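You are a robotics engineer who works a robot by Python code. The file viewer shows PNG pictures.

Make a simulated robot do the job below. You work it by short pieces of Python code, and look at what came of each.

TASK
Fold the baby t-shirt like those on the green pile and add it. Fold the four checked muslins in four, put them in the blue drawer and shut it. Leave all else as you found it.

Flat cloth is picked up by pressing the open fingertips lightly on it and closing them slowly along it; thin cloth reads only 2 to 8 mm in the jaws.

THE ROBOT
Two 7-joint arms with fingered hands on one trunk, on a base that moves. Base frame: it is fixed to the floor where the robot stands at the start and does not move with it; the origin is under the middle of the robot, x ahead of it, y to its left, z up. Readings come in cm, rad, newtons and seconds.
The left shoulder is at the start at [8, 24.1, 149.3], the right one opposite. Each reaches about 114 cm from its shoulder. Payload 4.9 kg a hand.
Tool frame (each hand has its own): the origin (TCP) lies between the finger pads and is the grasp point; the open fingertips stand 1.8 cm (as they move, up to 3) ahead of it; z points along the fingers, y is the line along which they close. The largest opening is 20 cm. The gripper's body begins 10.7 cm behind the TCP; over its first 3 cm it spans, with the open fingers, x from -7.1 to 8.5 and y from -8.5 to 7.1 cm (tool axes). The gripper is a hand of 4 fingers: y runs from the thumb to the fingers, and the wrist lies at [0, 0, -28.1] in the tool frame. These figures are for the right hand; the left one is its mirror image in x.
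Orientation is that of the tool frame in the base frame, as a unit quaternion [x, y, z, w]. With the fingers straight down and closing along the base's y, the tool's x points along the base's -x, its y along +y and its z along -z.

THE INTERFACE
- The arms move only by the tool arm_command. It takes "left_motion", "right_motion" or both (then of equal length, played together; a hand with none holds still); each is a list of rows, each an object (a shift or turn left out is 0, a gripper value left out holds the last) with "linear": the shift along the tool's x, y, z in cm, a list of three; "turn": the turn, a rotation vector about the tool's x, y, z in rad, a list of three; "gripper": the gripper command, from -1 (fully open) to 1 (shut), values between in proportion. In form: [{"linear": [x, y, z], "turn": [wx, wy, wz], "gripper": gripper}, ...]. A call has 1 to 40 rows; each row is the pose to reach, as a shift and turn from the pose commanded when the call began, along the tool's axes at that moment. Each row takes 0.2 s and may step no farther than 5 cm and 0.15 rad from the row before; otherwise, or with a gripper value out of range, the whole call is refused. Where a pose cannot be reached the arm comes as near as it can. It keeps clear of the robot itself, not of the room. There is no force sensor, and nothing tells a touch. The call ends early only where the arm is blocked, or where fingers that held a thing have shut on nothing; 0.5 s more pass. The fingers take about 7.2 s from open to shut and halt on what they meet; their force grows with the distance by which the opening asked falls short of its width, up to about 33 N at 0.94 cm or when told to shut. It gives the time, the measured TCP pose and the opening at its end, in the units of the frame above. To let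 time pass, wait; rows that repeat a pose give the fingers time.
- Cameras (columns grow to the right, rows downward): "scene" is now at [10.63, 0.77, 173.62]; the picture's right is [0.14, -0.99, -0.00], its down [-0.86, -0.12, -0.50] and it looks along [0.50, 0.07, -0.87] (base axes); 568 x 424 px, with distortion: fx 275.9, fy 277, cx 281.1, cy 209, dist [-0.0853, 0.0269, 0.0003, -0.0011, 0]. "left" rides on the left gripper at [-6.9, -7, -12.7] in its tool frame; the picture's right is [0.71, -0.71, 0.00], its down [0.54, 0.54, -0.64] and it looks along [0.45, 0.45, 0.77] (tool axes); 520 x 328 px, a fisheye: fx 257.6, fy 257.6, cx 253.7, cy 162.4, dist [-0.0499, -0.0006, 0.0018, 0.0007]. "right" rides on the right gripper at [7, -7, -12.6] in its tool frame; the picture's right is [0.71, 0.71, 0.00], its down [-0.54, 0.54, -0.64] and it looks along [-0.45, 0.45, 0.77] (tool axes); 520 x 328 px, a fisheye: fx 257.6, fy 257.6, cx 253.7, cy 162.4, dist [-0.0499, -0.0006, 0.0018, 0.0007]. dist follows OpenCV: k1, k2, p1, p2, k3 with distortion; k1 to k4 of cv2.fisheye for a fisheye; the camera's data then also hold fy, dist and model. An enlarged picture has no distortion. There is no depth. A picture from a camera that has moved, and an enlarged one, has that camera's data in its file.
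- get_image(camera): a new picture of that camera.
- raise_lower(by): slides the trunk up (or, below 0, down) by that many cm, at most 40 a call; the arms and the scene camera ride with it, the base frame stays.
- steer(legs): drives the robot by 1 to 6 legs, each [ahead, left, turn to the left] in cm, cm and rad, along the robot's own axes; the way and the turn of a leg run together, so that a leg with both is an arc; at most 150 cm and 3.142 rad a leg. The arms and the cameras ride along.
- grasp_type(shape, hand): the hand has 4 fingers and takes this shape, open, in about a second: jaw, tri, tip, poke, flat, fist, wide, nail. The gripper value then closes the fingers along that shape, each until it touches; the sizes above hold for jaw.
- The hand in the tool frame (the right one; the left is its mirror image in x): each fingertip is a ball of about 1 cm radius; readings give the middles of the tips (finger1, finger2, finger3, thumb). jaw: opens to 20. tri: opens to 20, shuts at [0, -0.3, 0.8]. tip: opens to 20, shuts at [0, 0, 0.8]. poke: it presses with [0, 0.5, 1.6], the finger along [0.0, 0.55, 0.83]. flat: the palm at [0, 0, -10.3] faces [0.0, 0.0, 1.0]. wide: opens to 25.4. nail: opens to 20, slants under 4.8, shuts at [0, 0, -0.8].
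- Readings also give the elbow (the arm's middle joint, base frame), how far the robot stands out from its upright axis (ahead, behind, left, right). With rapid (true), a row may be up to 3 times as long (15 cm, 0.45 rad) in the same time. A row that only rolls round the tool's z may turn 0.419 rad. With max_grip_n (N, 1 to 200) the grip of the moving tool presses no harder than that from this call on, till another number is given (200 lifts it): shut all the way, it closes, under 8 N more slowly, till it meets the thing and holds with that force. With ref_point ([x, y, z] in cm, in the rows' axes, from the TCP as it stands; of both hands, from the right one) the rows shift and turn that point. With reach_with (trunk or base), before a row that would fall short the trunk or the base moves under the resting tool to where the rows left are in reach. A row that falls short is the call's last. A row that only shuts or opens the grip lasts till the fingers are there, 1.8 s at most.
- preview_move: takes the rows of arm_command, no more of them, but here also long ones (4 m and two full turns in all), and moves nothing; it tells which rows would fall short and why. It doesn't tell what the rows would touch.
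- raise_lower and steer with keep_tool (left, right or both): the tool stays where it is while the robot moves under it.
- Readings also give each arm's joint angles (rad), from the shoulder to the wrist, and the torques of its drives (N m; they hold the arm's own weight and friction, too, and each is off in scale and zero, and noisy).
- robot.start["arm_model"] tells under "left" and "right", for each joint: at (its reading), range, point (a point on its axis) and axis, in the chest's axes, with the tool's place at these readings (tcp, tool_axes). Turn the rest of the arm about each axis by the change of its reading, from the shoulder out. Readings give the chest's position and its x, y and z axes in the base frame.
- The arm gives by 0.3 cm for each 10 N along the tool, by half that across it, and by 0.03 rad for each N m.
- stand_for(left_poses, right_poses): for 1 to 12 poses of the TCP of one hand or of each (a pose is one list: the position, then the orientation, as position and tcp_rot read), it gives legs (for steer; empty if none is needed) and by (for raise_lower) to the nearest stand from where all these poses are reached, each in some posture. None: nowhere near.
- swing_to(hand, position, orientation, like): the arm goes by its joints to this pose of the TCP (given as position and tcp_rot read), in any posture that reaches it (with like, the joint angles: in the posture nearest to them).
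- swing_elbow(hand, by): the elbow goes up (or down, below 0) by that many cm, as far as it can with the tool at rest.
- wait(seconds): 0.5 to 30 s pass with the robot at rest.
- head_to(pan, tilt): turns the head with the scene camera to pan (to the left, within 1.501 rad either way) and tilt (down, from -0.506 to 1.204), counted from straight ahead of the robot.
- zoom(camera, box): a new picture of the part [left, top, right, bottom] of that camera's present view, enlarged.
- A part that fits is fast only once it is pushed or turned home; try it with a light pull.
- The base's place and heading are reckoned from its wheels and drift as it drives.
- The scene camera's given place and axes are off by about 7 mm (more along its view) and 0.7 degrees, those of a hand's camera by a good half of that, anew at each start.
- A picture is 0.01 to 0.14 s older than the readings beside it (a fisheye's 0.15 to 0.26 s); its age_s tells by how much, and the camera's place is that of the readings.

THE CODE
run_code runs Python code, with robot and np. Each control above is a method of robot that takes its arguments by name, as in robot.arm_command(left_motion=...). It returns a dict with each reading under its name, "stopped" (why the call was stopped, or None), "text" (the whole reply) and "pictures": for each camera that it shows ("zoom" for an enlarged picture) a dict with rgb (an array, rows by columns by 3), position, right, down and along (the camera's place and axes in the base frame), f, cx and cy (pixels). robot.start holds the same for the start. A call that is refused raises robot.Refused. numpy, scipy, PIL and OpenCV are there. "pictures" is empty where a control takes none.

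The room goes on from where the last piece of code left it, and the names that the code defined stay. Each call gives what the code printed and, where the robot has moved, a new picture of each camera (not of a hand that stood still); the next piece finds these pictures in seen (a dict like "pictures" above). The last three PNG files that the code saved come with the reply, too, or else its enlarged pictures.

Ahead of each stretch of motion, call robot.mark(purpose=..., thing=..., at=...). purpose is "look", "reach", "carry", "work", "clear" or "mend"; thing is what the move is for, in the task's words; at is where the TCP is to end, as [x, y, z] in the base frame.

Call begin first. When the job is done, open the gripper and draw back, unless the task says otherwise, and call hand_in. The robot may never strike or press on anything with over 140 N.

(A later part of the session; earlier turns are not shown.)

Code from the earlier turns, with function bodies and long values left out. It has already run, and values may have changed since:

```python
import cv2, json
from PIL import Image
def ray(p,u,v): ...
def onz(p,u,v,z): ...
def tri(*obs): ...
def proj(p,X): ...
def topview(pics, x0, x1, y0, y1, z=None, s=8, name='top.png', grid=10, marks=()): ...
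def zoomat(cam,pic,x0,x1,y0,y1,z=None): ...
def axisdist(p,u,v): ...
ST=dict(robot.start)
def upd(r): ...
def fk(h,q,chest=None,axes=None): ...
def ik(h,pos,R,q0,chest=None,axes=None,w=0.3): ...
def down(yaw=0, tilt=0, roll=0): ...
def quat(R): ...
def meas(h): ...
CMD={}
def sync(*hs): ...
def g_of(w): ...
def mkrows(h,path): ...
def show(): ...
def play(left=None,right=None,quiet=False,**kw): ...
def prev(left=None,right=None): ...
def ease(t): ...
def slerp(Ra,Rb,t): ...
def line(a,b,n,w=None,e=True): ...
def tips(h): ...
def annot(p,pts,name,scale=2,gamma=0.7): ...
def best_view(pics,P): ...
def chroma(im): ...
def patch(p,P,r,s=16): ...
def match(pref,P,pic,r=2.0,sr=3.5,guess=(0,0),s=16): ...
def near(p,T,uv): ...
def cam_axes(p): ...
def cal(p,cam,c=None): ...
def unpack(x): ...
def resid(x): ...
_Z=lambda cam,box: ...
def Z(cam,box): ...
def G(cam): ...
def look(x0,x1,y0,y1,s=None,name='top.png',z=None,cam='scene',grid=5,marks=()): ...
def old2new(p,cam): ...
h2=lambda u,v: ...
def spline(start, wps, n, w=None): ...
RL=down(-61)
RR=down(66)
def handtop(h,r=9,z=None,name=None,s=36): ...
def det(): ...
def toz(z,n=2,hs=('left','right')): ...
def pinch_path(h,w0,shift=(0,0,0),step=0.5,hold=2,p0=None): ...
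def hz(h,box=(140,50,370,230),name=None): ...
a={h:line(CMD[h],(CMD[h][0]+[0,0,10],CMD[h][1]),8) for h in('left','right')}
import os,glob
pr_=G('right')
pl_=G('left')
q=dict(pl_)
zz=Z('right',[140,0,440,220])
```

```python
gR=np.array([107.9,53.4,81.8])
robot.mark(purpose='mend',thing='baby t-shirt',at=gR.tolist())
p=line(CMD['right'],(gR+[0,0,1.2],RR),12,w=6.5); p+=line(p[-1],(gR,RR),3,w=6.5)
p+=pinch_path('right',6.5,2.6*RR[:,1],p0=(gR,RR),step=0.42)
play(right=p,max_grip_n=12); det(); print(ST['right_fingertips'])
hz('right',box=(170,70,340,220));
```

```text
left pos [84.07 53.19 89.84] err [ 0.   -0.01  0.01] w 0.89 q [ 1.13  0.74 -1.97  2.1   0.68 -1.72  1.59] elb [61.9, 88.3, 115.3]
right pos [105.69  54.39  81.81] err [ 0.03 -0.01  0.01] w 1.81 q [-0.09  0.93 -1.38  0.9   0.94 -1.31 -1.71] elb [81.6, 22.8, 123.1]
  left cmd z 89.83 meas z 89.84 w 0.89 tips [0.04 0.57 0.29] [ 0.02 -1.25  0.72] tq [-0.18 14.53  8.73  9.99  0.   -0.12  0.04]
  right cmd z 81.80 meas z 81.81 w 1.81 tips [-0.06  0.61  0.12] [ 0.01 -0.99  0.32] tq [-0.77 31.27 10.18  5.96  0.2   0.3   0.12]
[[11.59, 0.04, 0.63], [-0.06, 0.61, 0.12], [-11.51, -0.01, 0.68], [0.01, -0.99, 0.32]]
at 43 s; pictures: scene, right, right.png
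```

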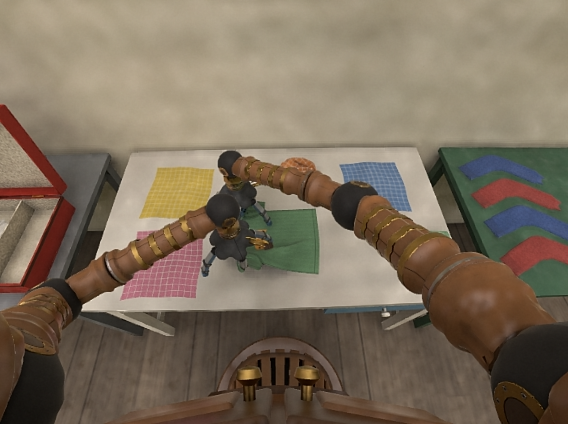

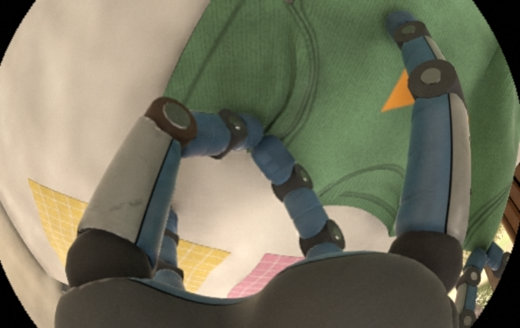

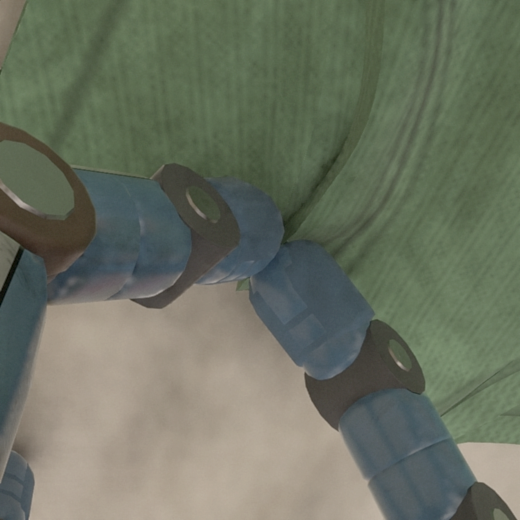

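```python
robot.mark(purpose='work',thing='baby t-shirt',at=[105.7,54.4,89.8])
play(right=line(CMD['right'],(np.r_[CMD['right'][0][:2],89.8],CMD['right'][1]),10)); det(); print(ST['right_fingertips'])
hz('right',box=(170,70,340,220));
```

```text
STOPPED stopped in row 6 (right hand): the held thing left the tool; the commanded pose is now the measured one
clock: 44.2
left_position: [84.07, 53.17, 89.84]
left_tcp_rot: [0.508, 0.862, -0.001, 0.0]
left_width: 0.89
left_shape: tip
left_fingertips: [[-11.56, 0.01, 0.68], [0.04, 0.57, 0.29], [11.61, -0.02, 0.55], [0.02, -1.25, 0.72]]
left_joint angles: [1.129, 0.74, -1.969, 2.101, 0.677, -1.719, 1.588]
left_joint torques: [-0.31, 14.79, 8.76, 9.85, -0.05, -0.13, 0.07]
left_elbow: [61.9, 88.3, 115.2]
right_position: [105.61, 54.4, 86.33]
right_tcp_rot: [-0.545, 0.839, -0.001, -0.001]
right_width: 0.0
right_shape: tip
right_fingertips: [[14.75, -0.01, -1.34], [-0.02, 0.81, 0.84], [-14.47, 0.03, -1.2], [0.0, -0.89, 0.9]]
right_joint angles: [-0.031, 0.96, -1.403, 1.037, 0.958, -1.396, -1.655]
right_joint torques: [-0.39, 31.97, 12.1, 6.18, 0.15, 0.13, 0.12]
right_elbow: [82.8, 20.7, 124.2]
right joints allow a turn about the tool's z of: [5.061, -1.396]
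trunk travel left (down, up): [-51.1, 32.9]
robot x, y, heading: [37.89, 39.65, 0.001]
stands out: [75.0, 30.0, 58.0, 32.0]
chest position: [38.57, 39.82, 149.28]
chest axes: [[1.0, -0.0023, -0.0042], [0.0023, 1.0, -0.0013], [0.0042, 0.0013, 1.0]]
head pan, tilt: [0.0, 1.0]
stopped in row 6 (right hand): the held thing left the tool; the commanded pose is now the measured one
  left cmd z 89.83 meas z 89.84 w 0.89 tips [0.04 0.57 0.29] [ 0.02 -1.25  0.72] tq [-0.31 14.79  8.76  9.85 -0.05 -0.13  0.07]
  right cmd z 86.33 meas z 86.33 w 0.0 tips [-0.02  0.81  0.84] [ 0.   -0.89  0.9 ] tq [-0.39 31.97 12.1   6.18  0.15  0.13  0.12]
[[14.75, -0.01, -1.34], [-0.02, 0.81, 0.84], [-14.47, 0.03, -1.2], [0.0, -0.89, 0.9]]
at 44 s; pictures: scene, right, right.png
```

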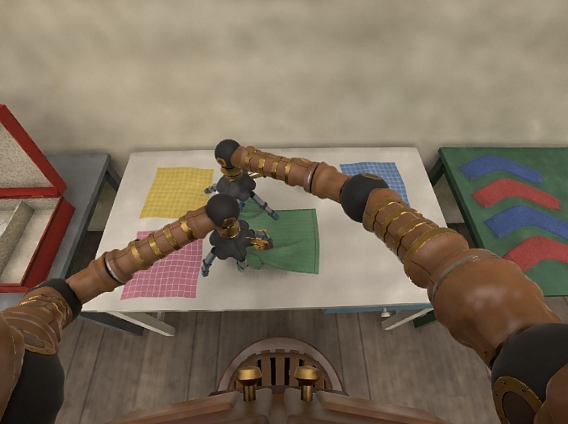

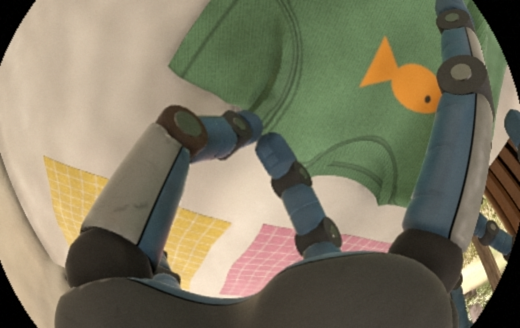

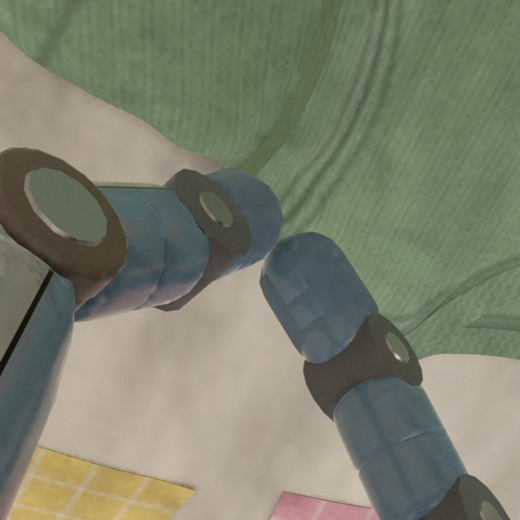

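```python
def zoompt(cam,X,r=6,name=None,gamma=.7,scale=1,pts=()):
    p=G(cam); uv=proj(p,X)[0]; D=np.linalg.norm(np.array(X)-p['position']); a=p['f']*r/D
    h,w=p['rgb'].shape[:2]
    z=Z(cam,[max(0,uv[0]-a),max(0,uv[1]-a*.8),min(w,uv[0]+a),min(h,uv[1]+a*.8)])
    annot(z,pts,name or cam+'.png',scale=scale,gamma=gamma); return z
zoompt('left',[105,53,81],r=9,scale=2)
pr_=G('right');zz=Z('right',[140,0,440,220]); topview([pr_,zz],92,120,38,66,z=80.3,s=28,name='right.png',grid=2)
print(open('now.json').read()[:300]); print(os.listdir('pics')[-5:])
```

```text
{"scene": "pics/073_scene", "right": "pics/073_right", "left": "pics/073_left"}
['015_zoom.png', '001_scene.json', '060_left.png', '000_right.json', '031_right.json']
at 44 s; pictures: left.png, right.png
```

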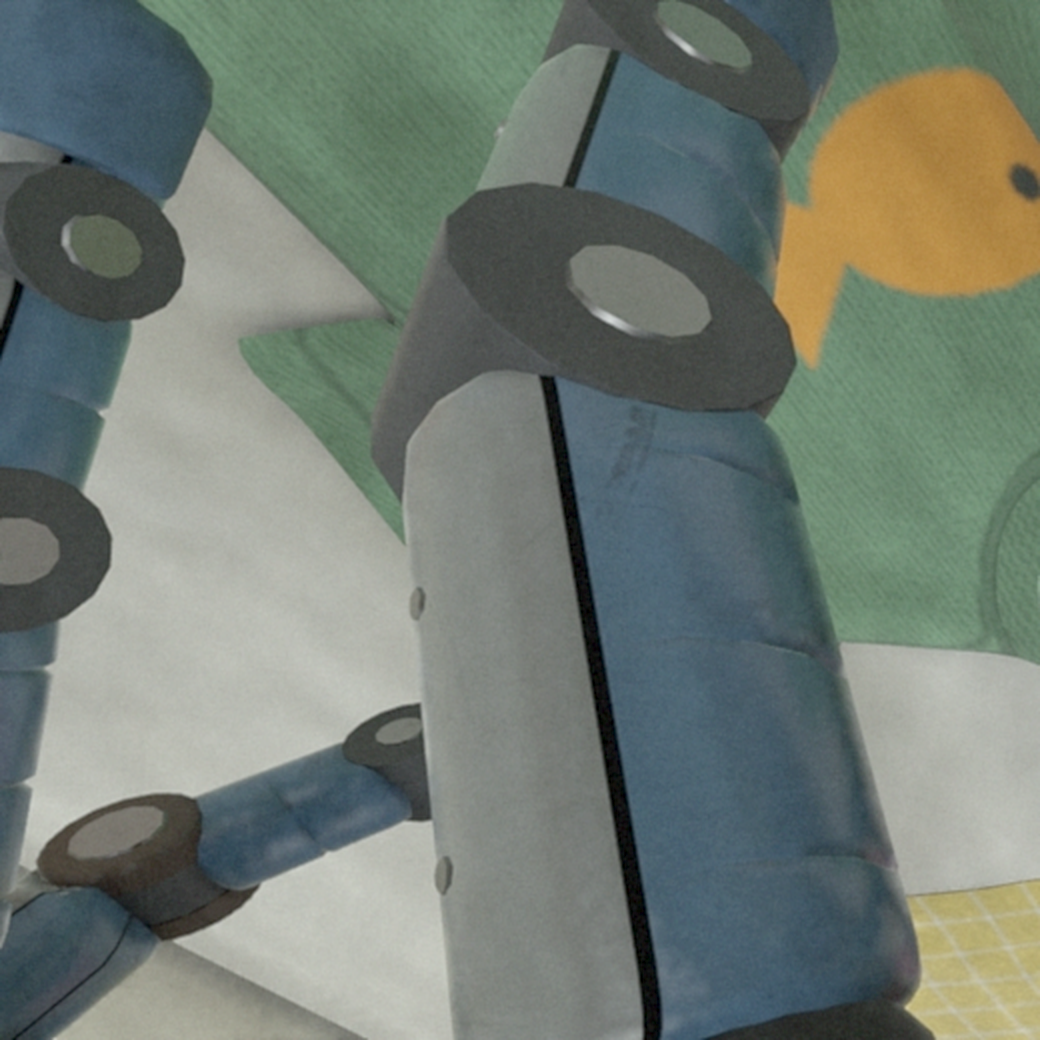

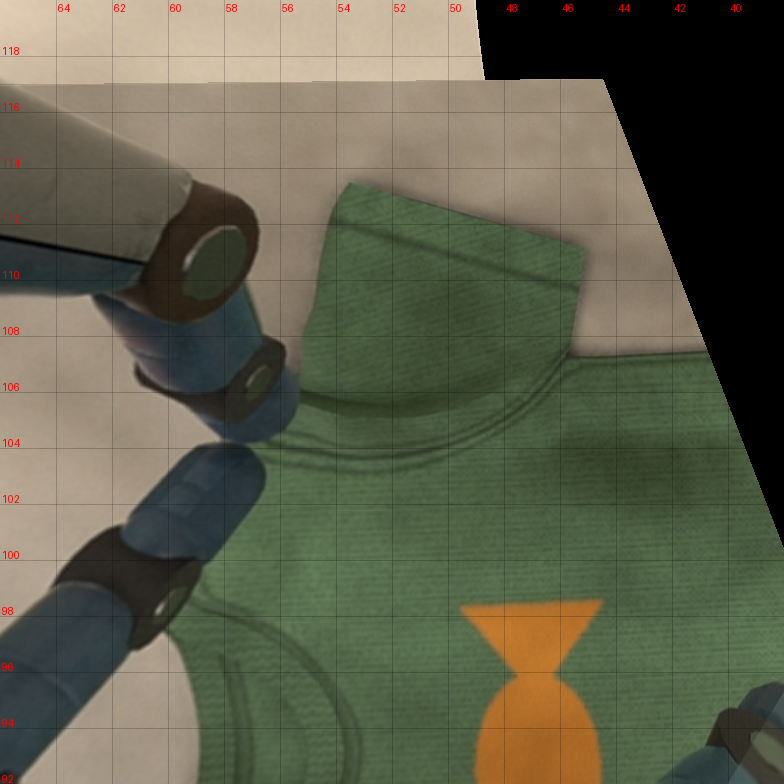

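```python
gR=np.array([105.0,53.9,81.7]); RR=down(78)
robot.mark(purpose='mend',thing='baby t-shirt',at=gR.tolist())
p=line(CMD['right'],(gR+[0,0,2.0],RR),8,w=4.0); p+=line(p[-1],(gR,RR),4,w=4.0)
ims=[]
def step(h,p,**kw):
    play(**{h:p},quiet=True,**kw); T=np.array(ST[h+'_fingertips'])
    print('z %.2f'%meas(h)[0][2],'w',ST[h+'_width'],T[1],T[3],T[0])
    z=Z(h,(190,85,320,200)); ims.append(z['rgb'])
def sheet(name='sheet.png',n=3):
    a=[(255*(i/255.)**.75).astype(np.uint8) for i in ims]; a=[cv2.resize(i,(420,420)) for i in a]
    while len(a)%n: a.append(np.zeros_like(a[0]))
    Image.fromarray(np.vstack([np.hstack(a[i:i+n]) for i in range(0,len(a),n)])).save(name)
step('right',p)
step('right',[(gR,RR,3.6),(gR,RR,3.2),(gR,RR,2.8)])
step('right',[(gR,RR,2.4),(gR,RR,2.0)])
sheet()
```

```text
z 82.01 w 4.0 [0.06 2.97 0.71] [-0.07 -2.93  0.78] [14.53 -0.02 -1.14]
z 81.72 w 2.7 [ 0.04  0.92 -0.05] [-0.07 -1.45  0.34] [12.22  0.02  0.35]
z 81.74 w 2.33 [-0.04  0.99  0.1 ] [-0.04 -1.26  0.32] [11.55  0.04  0.61]
at 49 s; pictures: scene, right, sheet.png
```

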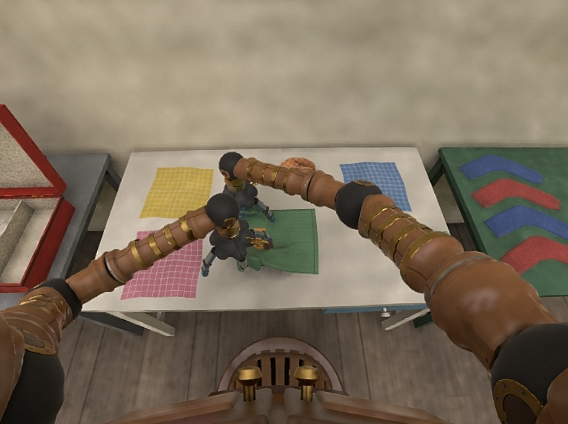

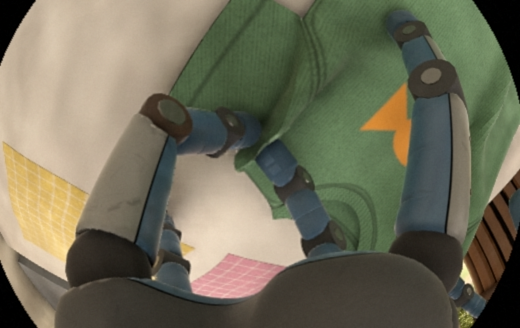

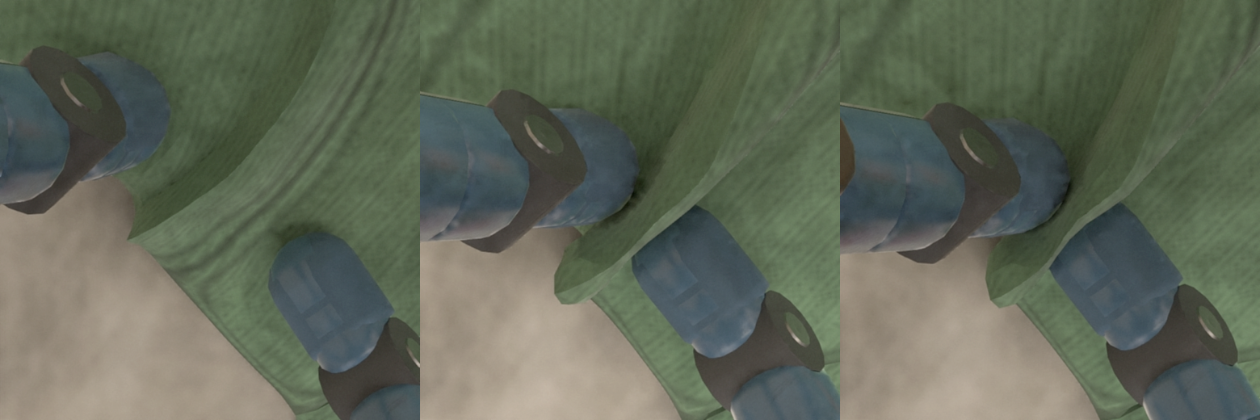

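```python
ims=[]
step('right',[(gR,RR,1.4),(gR,RR,0.0)])
robot.mark(purpose='work',thing='baby t-shirt',at=[105.3,54,89.8])
step('right',line(CMD['right'],(np.array([105.3,54,89.8]),RR),10))
sheet(n=2)
```

```text
z 81.74 w 2.04 [-0.01  0.83  0.25] [-0.02 -1.3   0.39] [11.55  0.04  0.61]
z 89.85 w 1.78 [0.02 0.8  0.37] [ 0.   -1.24  0.43] [11.55  0.04  0.61]
at 53 s; pictures: scene, right, sheet.png
```

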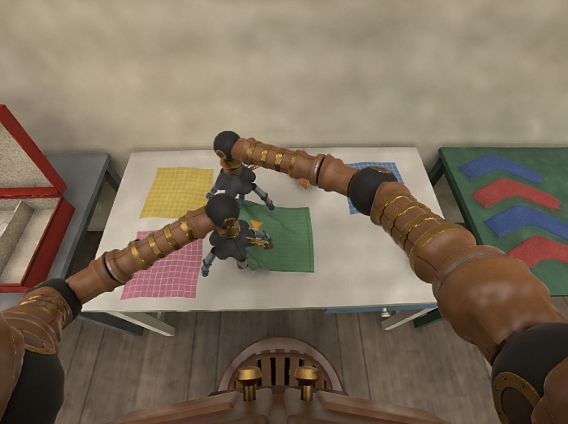

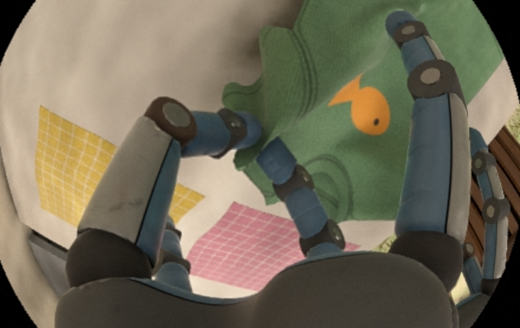

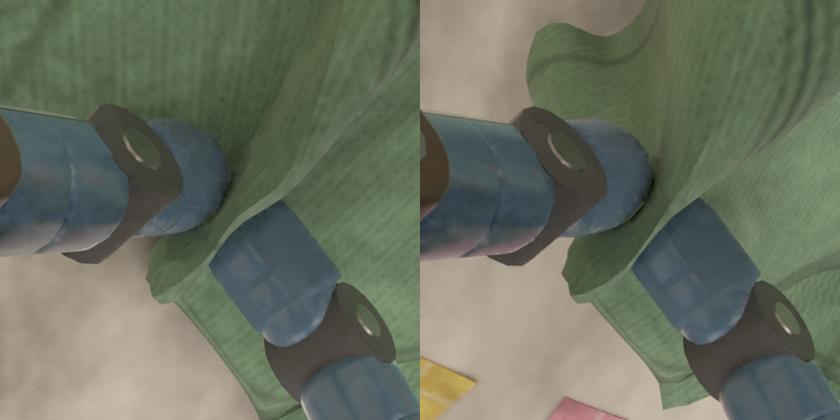

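```python
robot.mark(purpose='work',thing='baby t-shirt',at=[83.6,55,116])
pl=line(CMD['left'],(np.array([83.6,55,116.]),down(-88)),18); pr=line(CMD['right'],(np.array([105.4,55,116.]),down(90)),18)
r=prev(left=pl,right=pr)
if 'every row' in r['text']:
    play(left=pl,right=pr)
    Z('scene',[150,90,330,290])
```

```text
every row is in reach
left fingertips at the last pose, as now bent (base frame): [[84.0, 43.3, 115.4], [84.2, 54.9, 115.7], [83.2, 66.5, 115.4], [82.4, 54.9, 115.3]]
right fingertips at the last pose, as now bent (base frame): [[105.4, 43.3, 115.4], [104.6, 54.9, 115.7], [105.4, 67.2, 115.6], [106.6, 54.9, 115.6]]
left pos [ 83.6   54.95 115.99] err [ 0.   -0.05 -0.01] w 0.89 q [ 0.9   1.38 -1.63  2.42  1.41 -1.68  1.55] elb [76.5, 95.5, 140.8]
right pos [105.36  55.   116.05] err [-0.04  0.    0.05] w 1.78 q [ 0.05  1.26 -1.28  1.41  1.2  -1.79 -1.87] elb [89.0, 17.1, 136.7]
at 57 s; pictures: scene, right, left, 092_zoom.png
```

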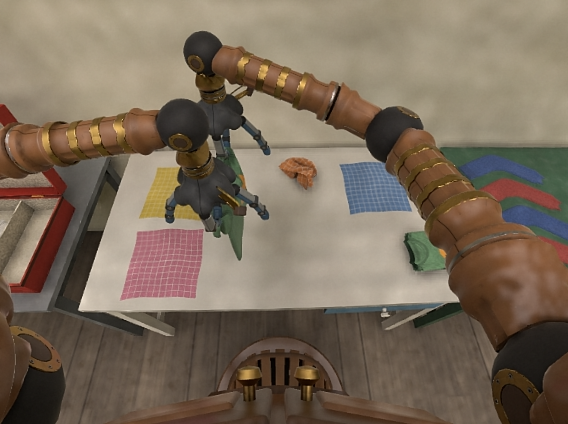

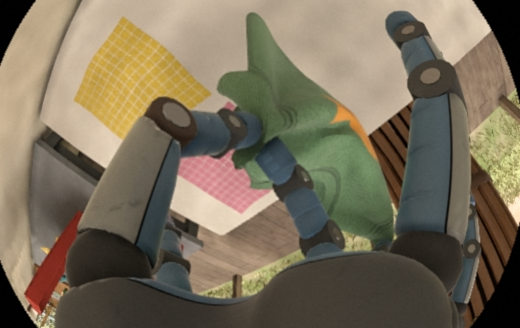

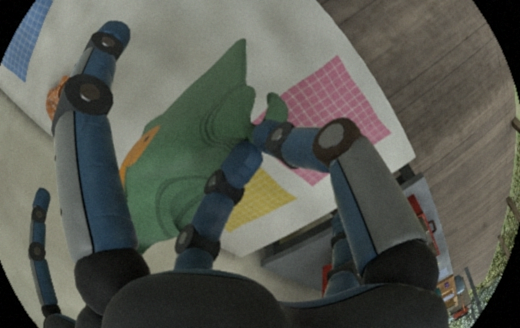

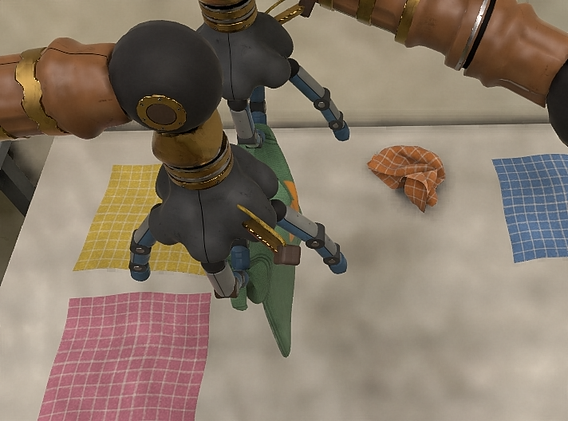

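```python
sL=cal(seen['left'],'left'); sR=cal(seen['right'],'right'); sS=cal(seen['scene'],'scene')
print('hem near',tri((sL,244,39),(sS,240,260)))
for z in(82,84,86): print(onz(sR,252,13,z))
hz('left',box=(110,20,330,260)); hz('right',box=(200,0,420,260));
```

```text
hem near (array([83.8 , 52.94, 87.03]), [0.02, 0.02])
[108.87  52.12  82.  ]
[109.02  51.97  84.  ]
[109.17  51.82  86.  ]
at 60 s; pictures: left.png, right.png
```

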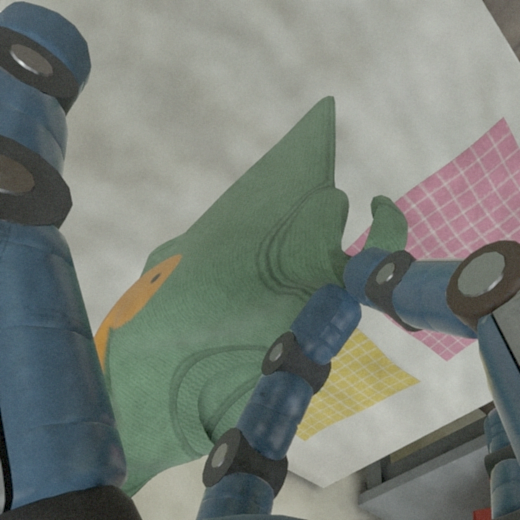

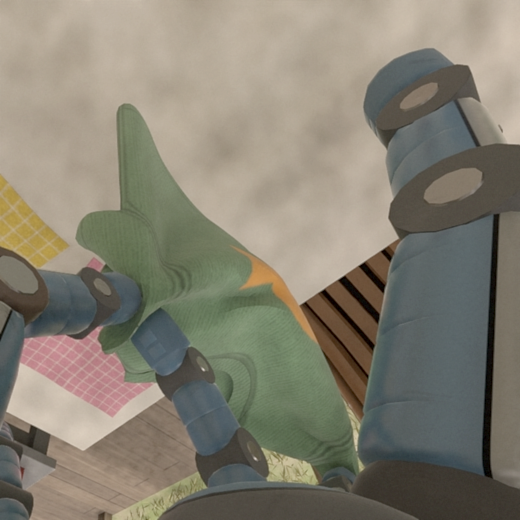

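```python
eL=np.array([82.0,13.5,84.2]); eR=np.array([104.4,13.5,84.2])
robot.mark(purpose='work',thing='baby t-shirt',at=eL.tolist())
def wp(x,yaws): return [(np.array([x,y,z]),down(a)) for (y,z),a in zip([(51,108.5),(40,98),(25,87.5),(13.5,84.2)],yaws)]
pl=spline(CMD['left'],wp(82.0,[-89,-92,-96,-100]),28); pr=spline(CMD['right'],wp(104.4,[90,91,93,95]),28)
pl=[(np.r_[CMD['left'][0][0]+(82-CMD['left'][0][0])*min(1,(i+1)/8),p[1:]],R,w) for i,(p,R,w) in enumerate(pl)]
r=prev(left=pl,right=pr)
if 'every row' in r['text']:
    play(left=pl,right=pr)
    look(68,122,0,60,z=80.3)
```

```text
every row is in reach
left fingertips at the last pose, as now bent (base frame): [[80.0, 2.0, 83.5], [82.6, 13.4, 83.8], [84.0, 24.9, 83.5], [80.9, 13.7, 83.4]]
right fingertips at the last pose, as now bent (base frame): [[105.4, 1.9, 83.5], [103.6, 13.4, 83.9], [103.3, 25.7, 83.8], [105.6, 13.6, 83.8]]
left pos [82.05 13.42 84.11] err [ 0.05 -0.08 -0.09] w 0.89 q [-0.17  0.97 -1.71  1.38  0.99 -1.35  1.49] elb [81.4, 53.6, 123.7]
right pos [104.35  13.41  84.14] err [-0.05 -0.09 -0.06] w 1.78 q [ 0.9   0.95 -1.75  1.5   0.94 -1.38 -2.51] elb [71.3, -10.1, 122.6]
scale 16
at 67 s; pictures: scene, right, left, top.png
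```

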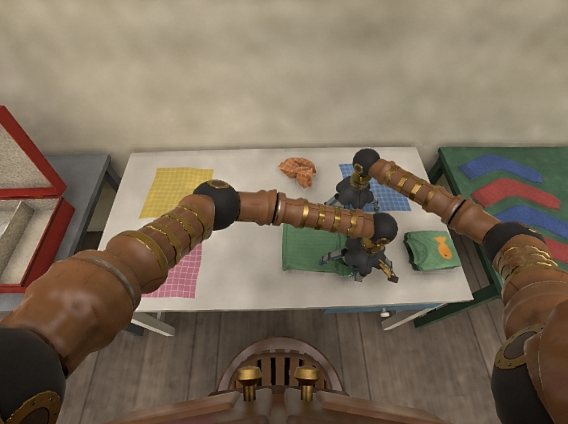

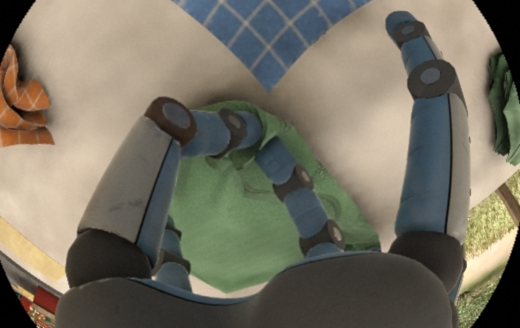

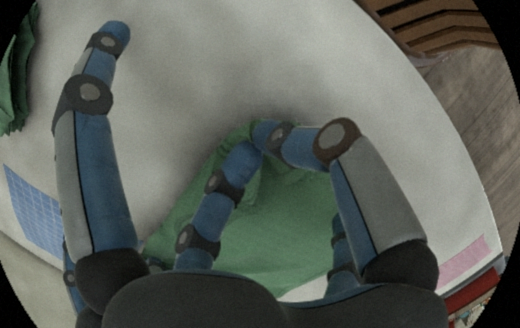

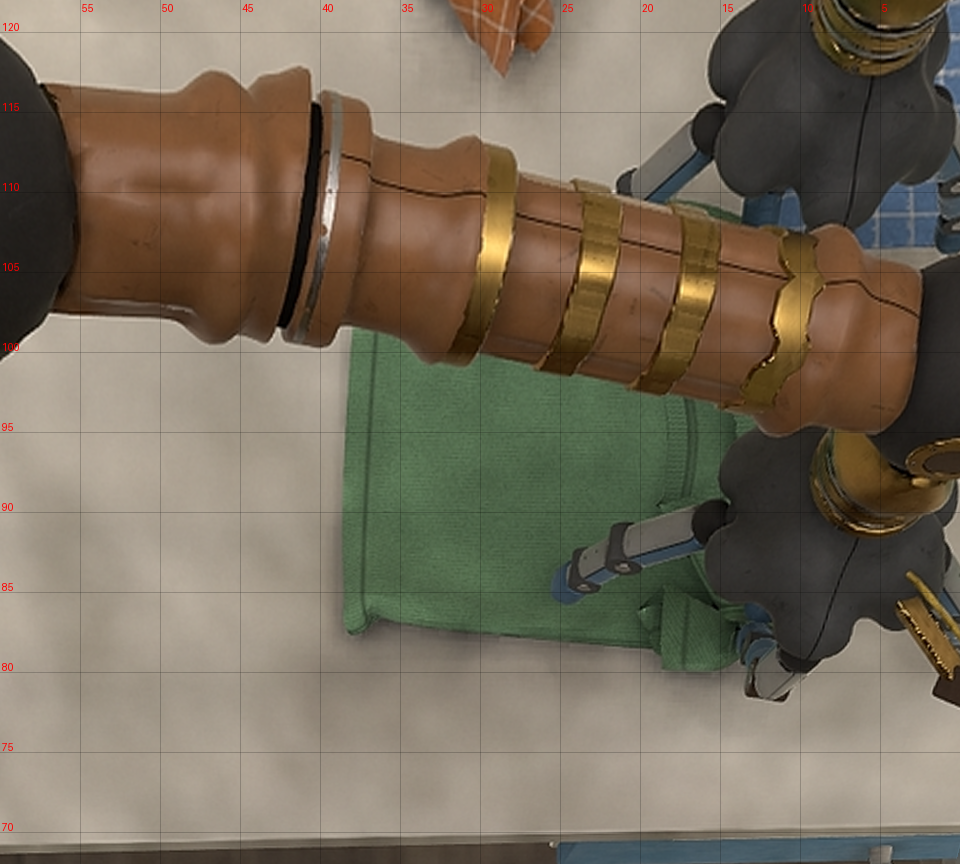

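```python
robot.mark(purpose='clear',thing='baby t-shirt',at=[80,50,96])
def hold(h,n,w=None): return [(CMD[h][0],CMD[h][1],w)]*n
pl=line(CMD['left'],(CMD['left'][0]+[-1,-1,0.5],CMD['left'][1]),7,w=4.5); pr=line(CMD['right'],(CMD['right'][0]+[1,-1,0.5],CMD['right'][1]),7,w=4.5)
pl+=spline(pl[-1],[(np.array([80.5,13,92.]),down(-98)),(np.array([79,28,97.]),down(-85)),(np.array([78,52,96.]),down(-60))],18,w=4.5)
pr+=spline(pr[-1],[(np.array([105,10,92.]),down(92)),(np.array([100,-4,98.]),down(70))],18,w=4.5)
play(left=pl,right=pr)
look(68,120,-2,48,z=80.5);
```

```text
left pos [77.95 51.95 96.01] err [-0.05 -0.05  0.01] w 4.59 q [ 0.95  1.1  -2.08  2.33  0.89 -1.56  2.03] elb [71.8, 93.1, 127.2]
right pos [99.94 -4.01 97.95] err [-0.06 -0.01 -0.05] w 4.44 q [ 1.27  1.07 -1.65  1.75  1.06 -1.58 -2.29] elb [61.4, -20.5, 127.5]
scale 17
at 72 s; pictures: scene, right, left, top.png
```

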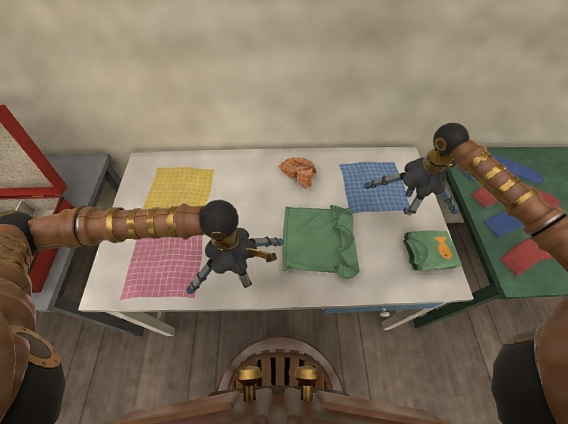

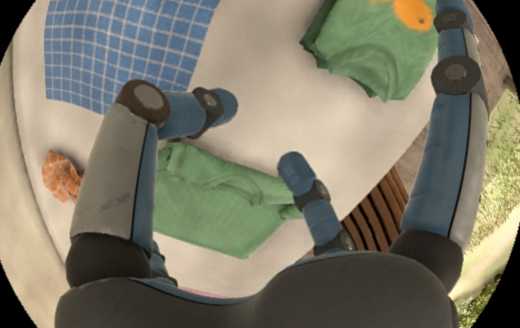

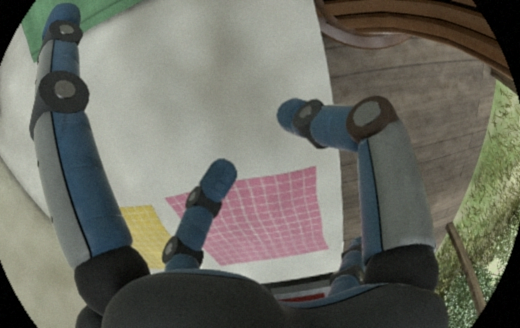

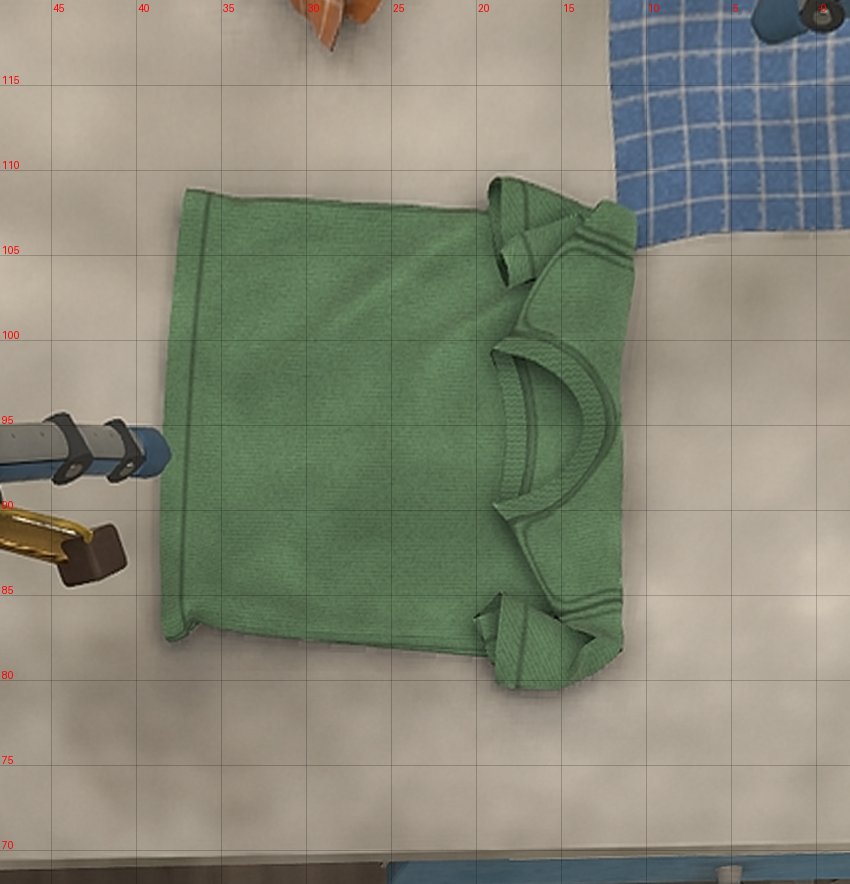

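```python
zs_=zoompt('scene',[94,17,81],r=19,scale=2,name='a1.png')
zr_=zoompt('right',[94,17,81],r=14,scale=2,name='a2.png')
```

```text
at 72 s; pictures: a1.png, a2.png
```

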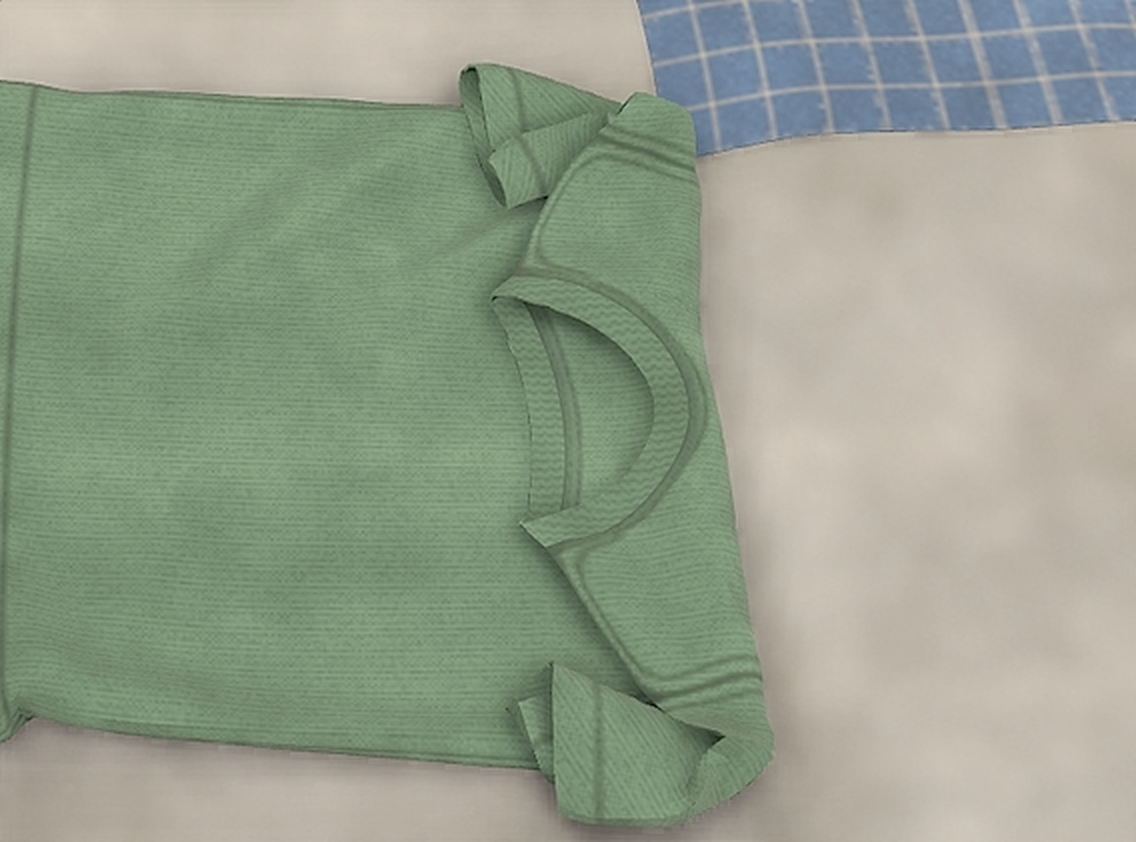

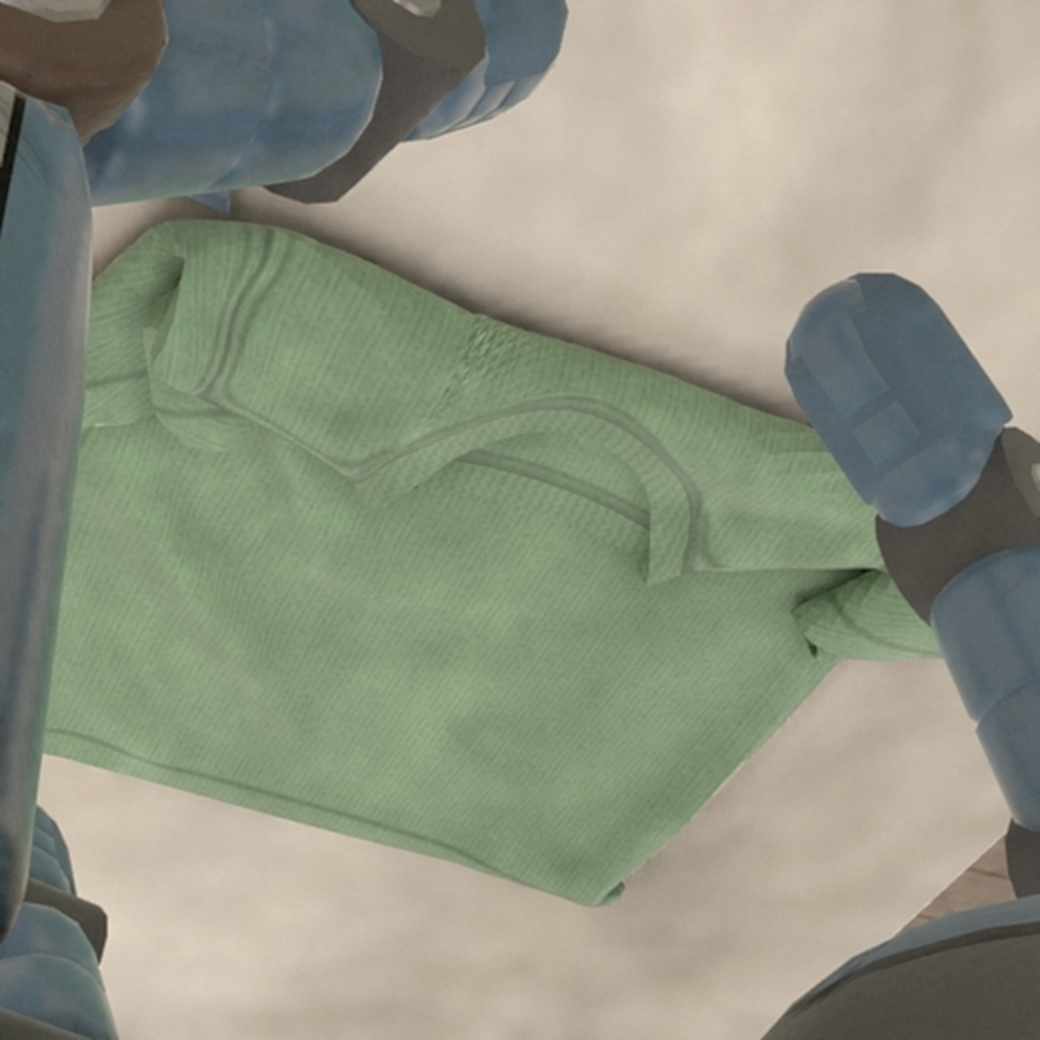

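```python
for n,a,b in [('nkN',(521,524),(648,585)),('nkF',(492,298),(375,505)),('frontneck',(655,410),(575,422)),('far seam',(606,135),(205,397)),('near cuff',(553,663),(795,608)),('near cuff low',(508,710),(812,655)),('near sh',(555,552),(693,568))]:
    print(n,tri((zs_,*h2(*a)),(zr_,*h2(*b))))
```

```text
nkN (array([89.76, 19.08, 81.41]), [0.09, 0.09])
nkF (array([98.65, 19.16, 81.44]), [0.09, 0.09])
frontneck (array([94.38, 13.78, 81.1 ]), [0.03, 0.03])
far seam (array([104.25,  14.74,  83.68]), [0.07, 0.07])
near cuff (array([84.81, 18.48, 81.06]), [0.09, 0.09])
near cuff low (array([83.16, 20.24, 81.15]), [0.04, 0.04])
near sh (array([88.76, 17.96, 81.24]), [0.12, 0.12])
at 72 s; pictures: none, as the robot has not moved
```

```python
robot.mark(purpose='mend',thing='baby t-shirt',at=[94.0,41.8,81.9])
a=np.array([95.5,35.3,81.9]); R_=down(-93)
pl=spline(CMD['left'],[(a+[-2,2,5],R_),(a+[0,0,1],R_)],13,w=9); pl+=line(pl[-1],(a,R_),3,w=9)
pl+=line(pl[-1],(a+[-1.5,6.5,0],down(-92)),8,w=9)
pl+=spline(pl[-1],[(a+[-2,8,4],down(-88)),(np.array([82,60,94.]),down(-30))],14,w=5)
pr=hold('right',24)+line(CMD['right'],(np.array([95,4,96.]),down(88)),14,w=13)
pr=[(p,R,13) for p,R,w in pr]
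play(left=pl,right=pr)
look(68,120,0,52,z=80.8);
```

```text
left pos [82.07 59.94 93.99] err [ 0.07 -0.06 -0.01] w 4.96 q [ 1.18  1.05 -2.06  2.24  0.87 -1.56  2.25] elb [63.9, 97.3, 125.4]
right pos [95.    3.94 95.92] err [ 0.   -0.06 -0.08] w 13.02 q [ 1.28  1.05 -1.78  1.93  1.01 -1.57 -2.4 ] elb [60.8, -20.0, 126.2]
scale 17
at 81 s; pictures: scene, right, left, top.png
```

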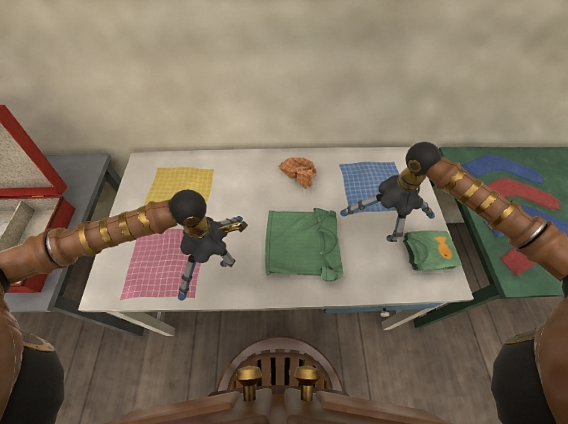

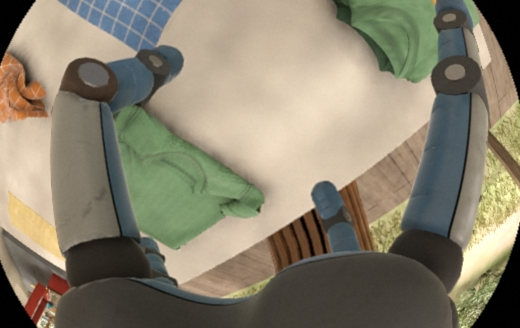

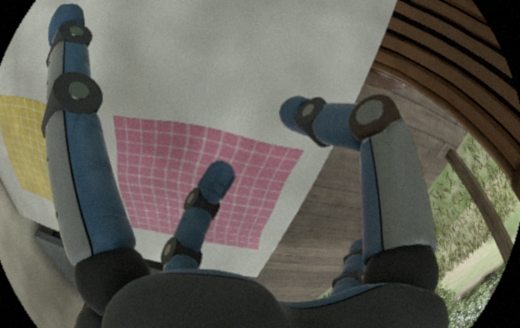

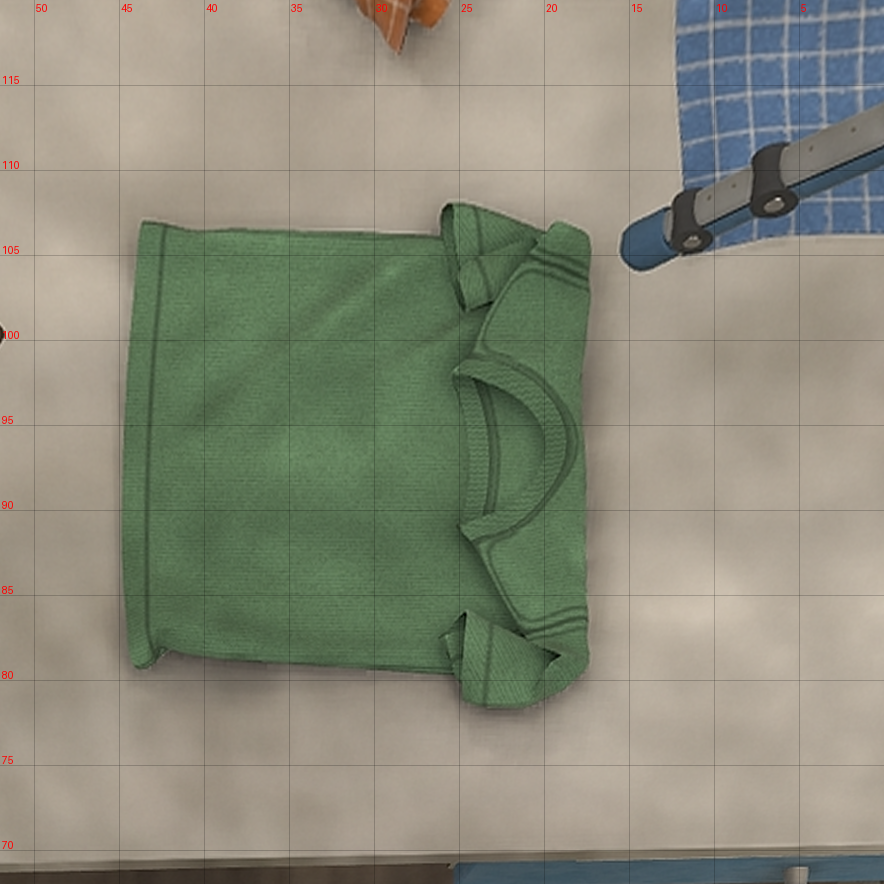

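```python
robot.mark(purpose='mend',thing='baby t-shirt',at=[92.8,11,82.3])
a=np.array([93.0,27.5,82.3]); R_=down(88)
pr=spline(CMD['right'],[(a+[0.5,-3,8],R_),(a,R_)],14,w=12.6)
pr+=line(pr[-1],(a+[-.2,-9,0],R_),10,w=12.6)
play(right=pr)
zoompt('right',[93,18,81],r=10,scale=1); zoompt('scene',[93,22,81],r=20,scale=2,name='a1.png');
```

```text
left pos [82.04 60.02 94.06] err [0.04 0.02 0.06] w 4.96 q [ 1.18  1.05 -2.06  2.24  0.87 -1.56  2.25] elb [63.8, 97.3, 125.4]
right pos [92.77 18.49 82.29] err [-0.03 -0.01 -0.01] w 12.54 q [ 1.06  0.88 -1.96  1.78  0.81 -1.42 -2.19] elb [65.5, -11.8, 119.5]
at 86 s; pictures: scene, right, right.png, a1.png
```

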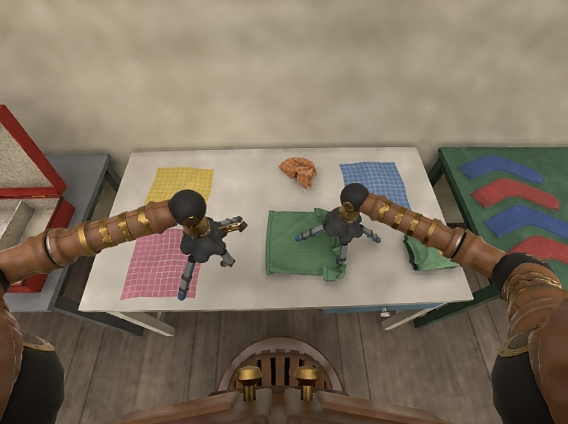

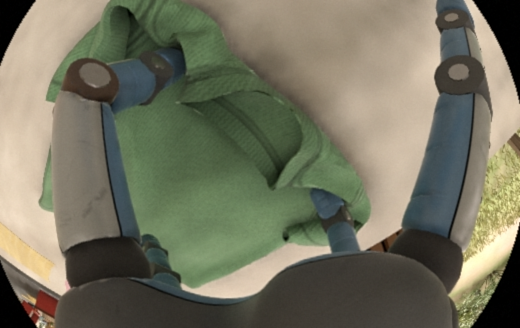

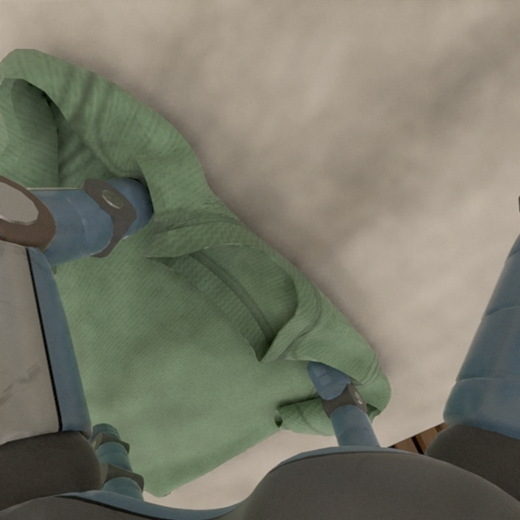

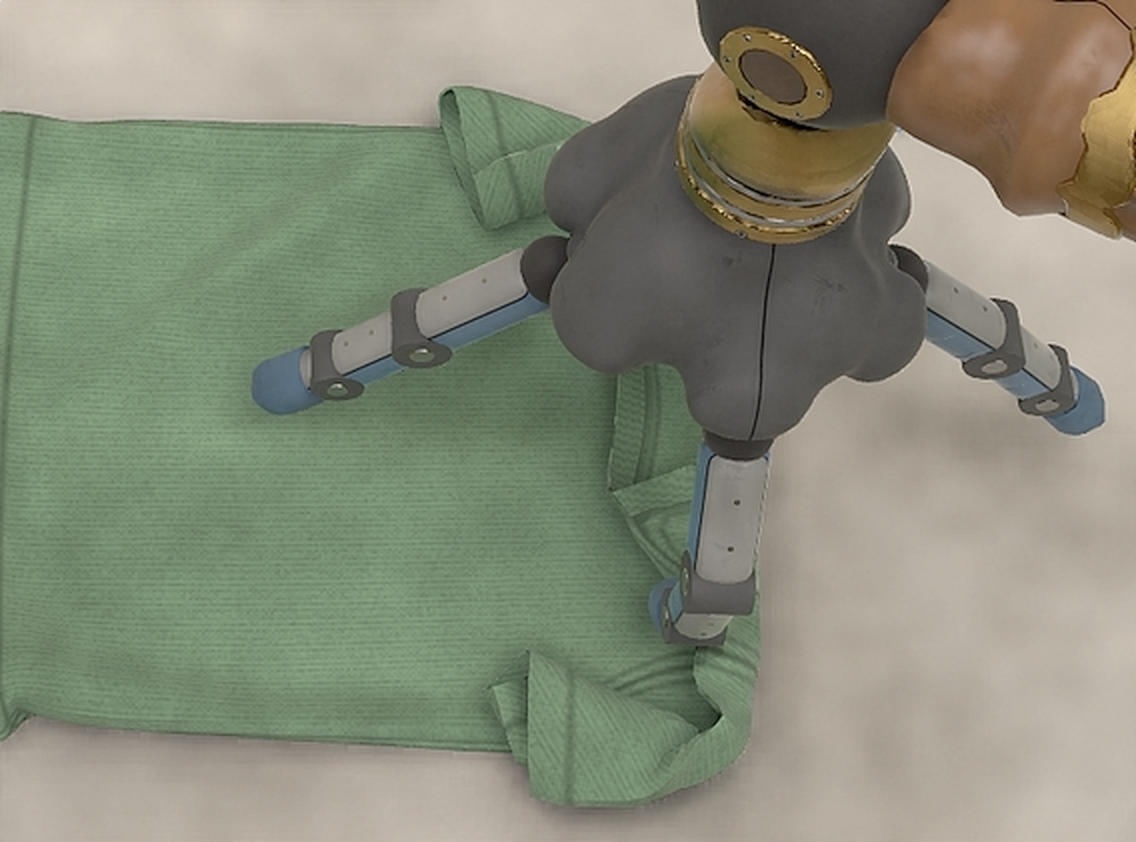

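```python
a=CMD['right'][0].copy()
pr=line(CMD['right'],(np.array([92.5,10.3,82.3]),R_),10)
pr=[(p,R,12.6-(12.6-7.5)*(i+1)/10) for i,(p,R,w) in enumerate(pr)]
play(right=pr)
zoompt('right',[93,14,81],r=10,scale=1); zoompt('scene',[93,22,81],r=20,scale=2,name='a1.png');
```

```text
left pos [82.03 59.99 94.06] err [ 0.03 -0.01  0.06] w 4.96 q [ 1.18  1.05 -2.06  2.24  0.87 -1.56  2.25] elb [63.8, 97.3, 125.5]
right pos [92.48 10.31 82.27] err [-0.02  0.01 -0.03] w 6.59 q [ 1.2   0.94 -2.    1.78  0.85 -1.36 -2.31] elb [61.9, -15.9, 121.6]
at 88 s; pictures: scene, right, right.png, a1.png
```

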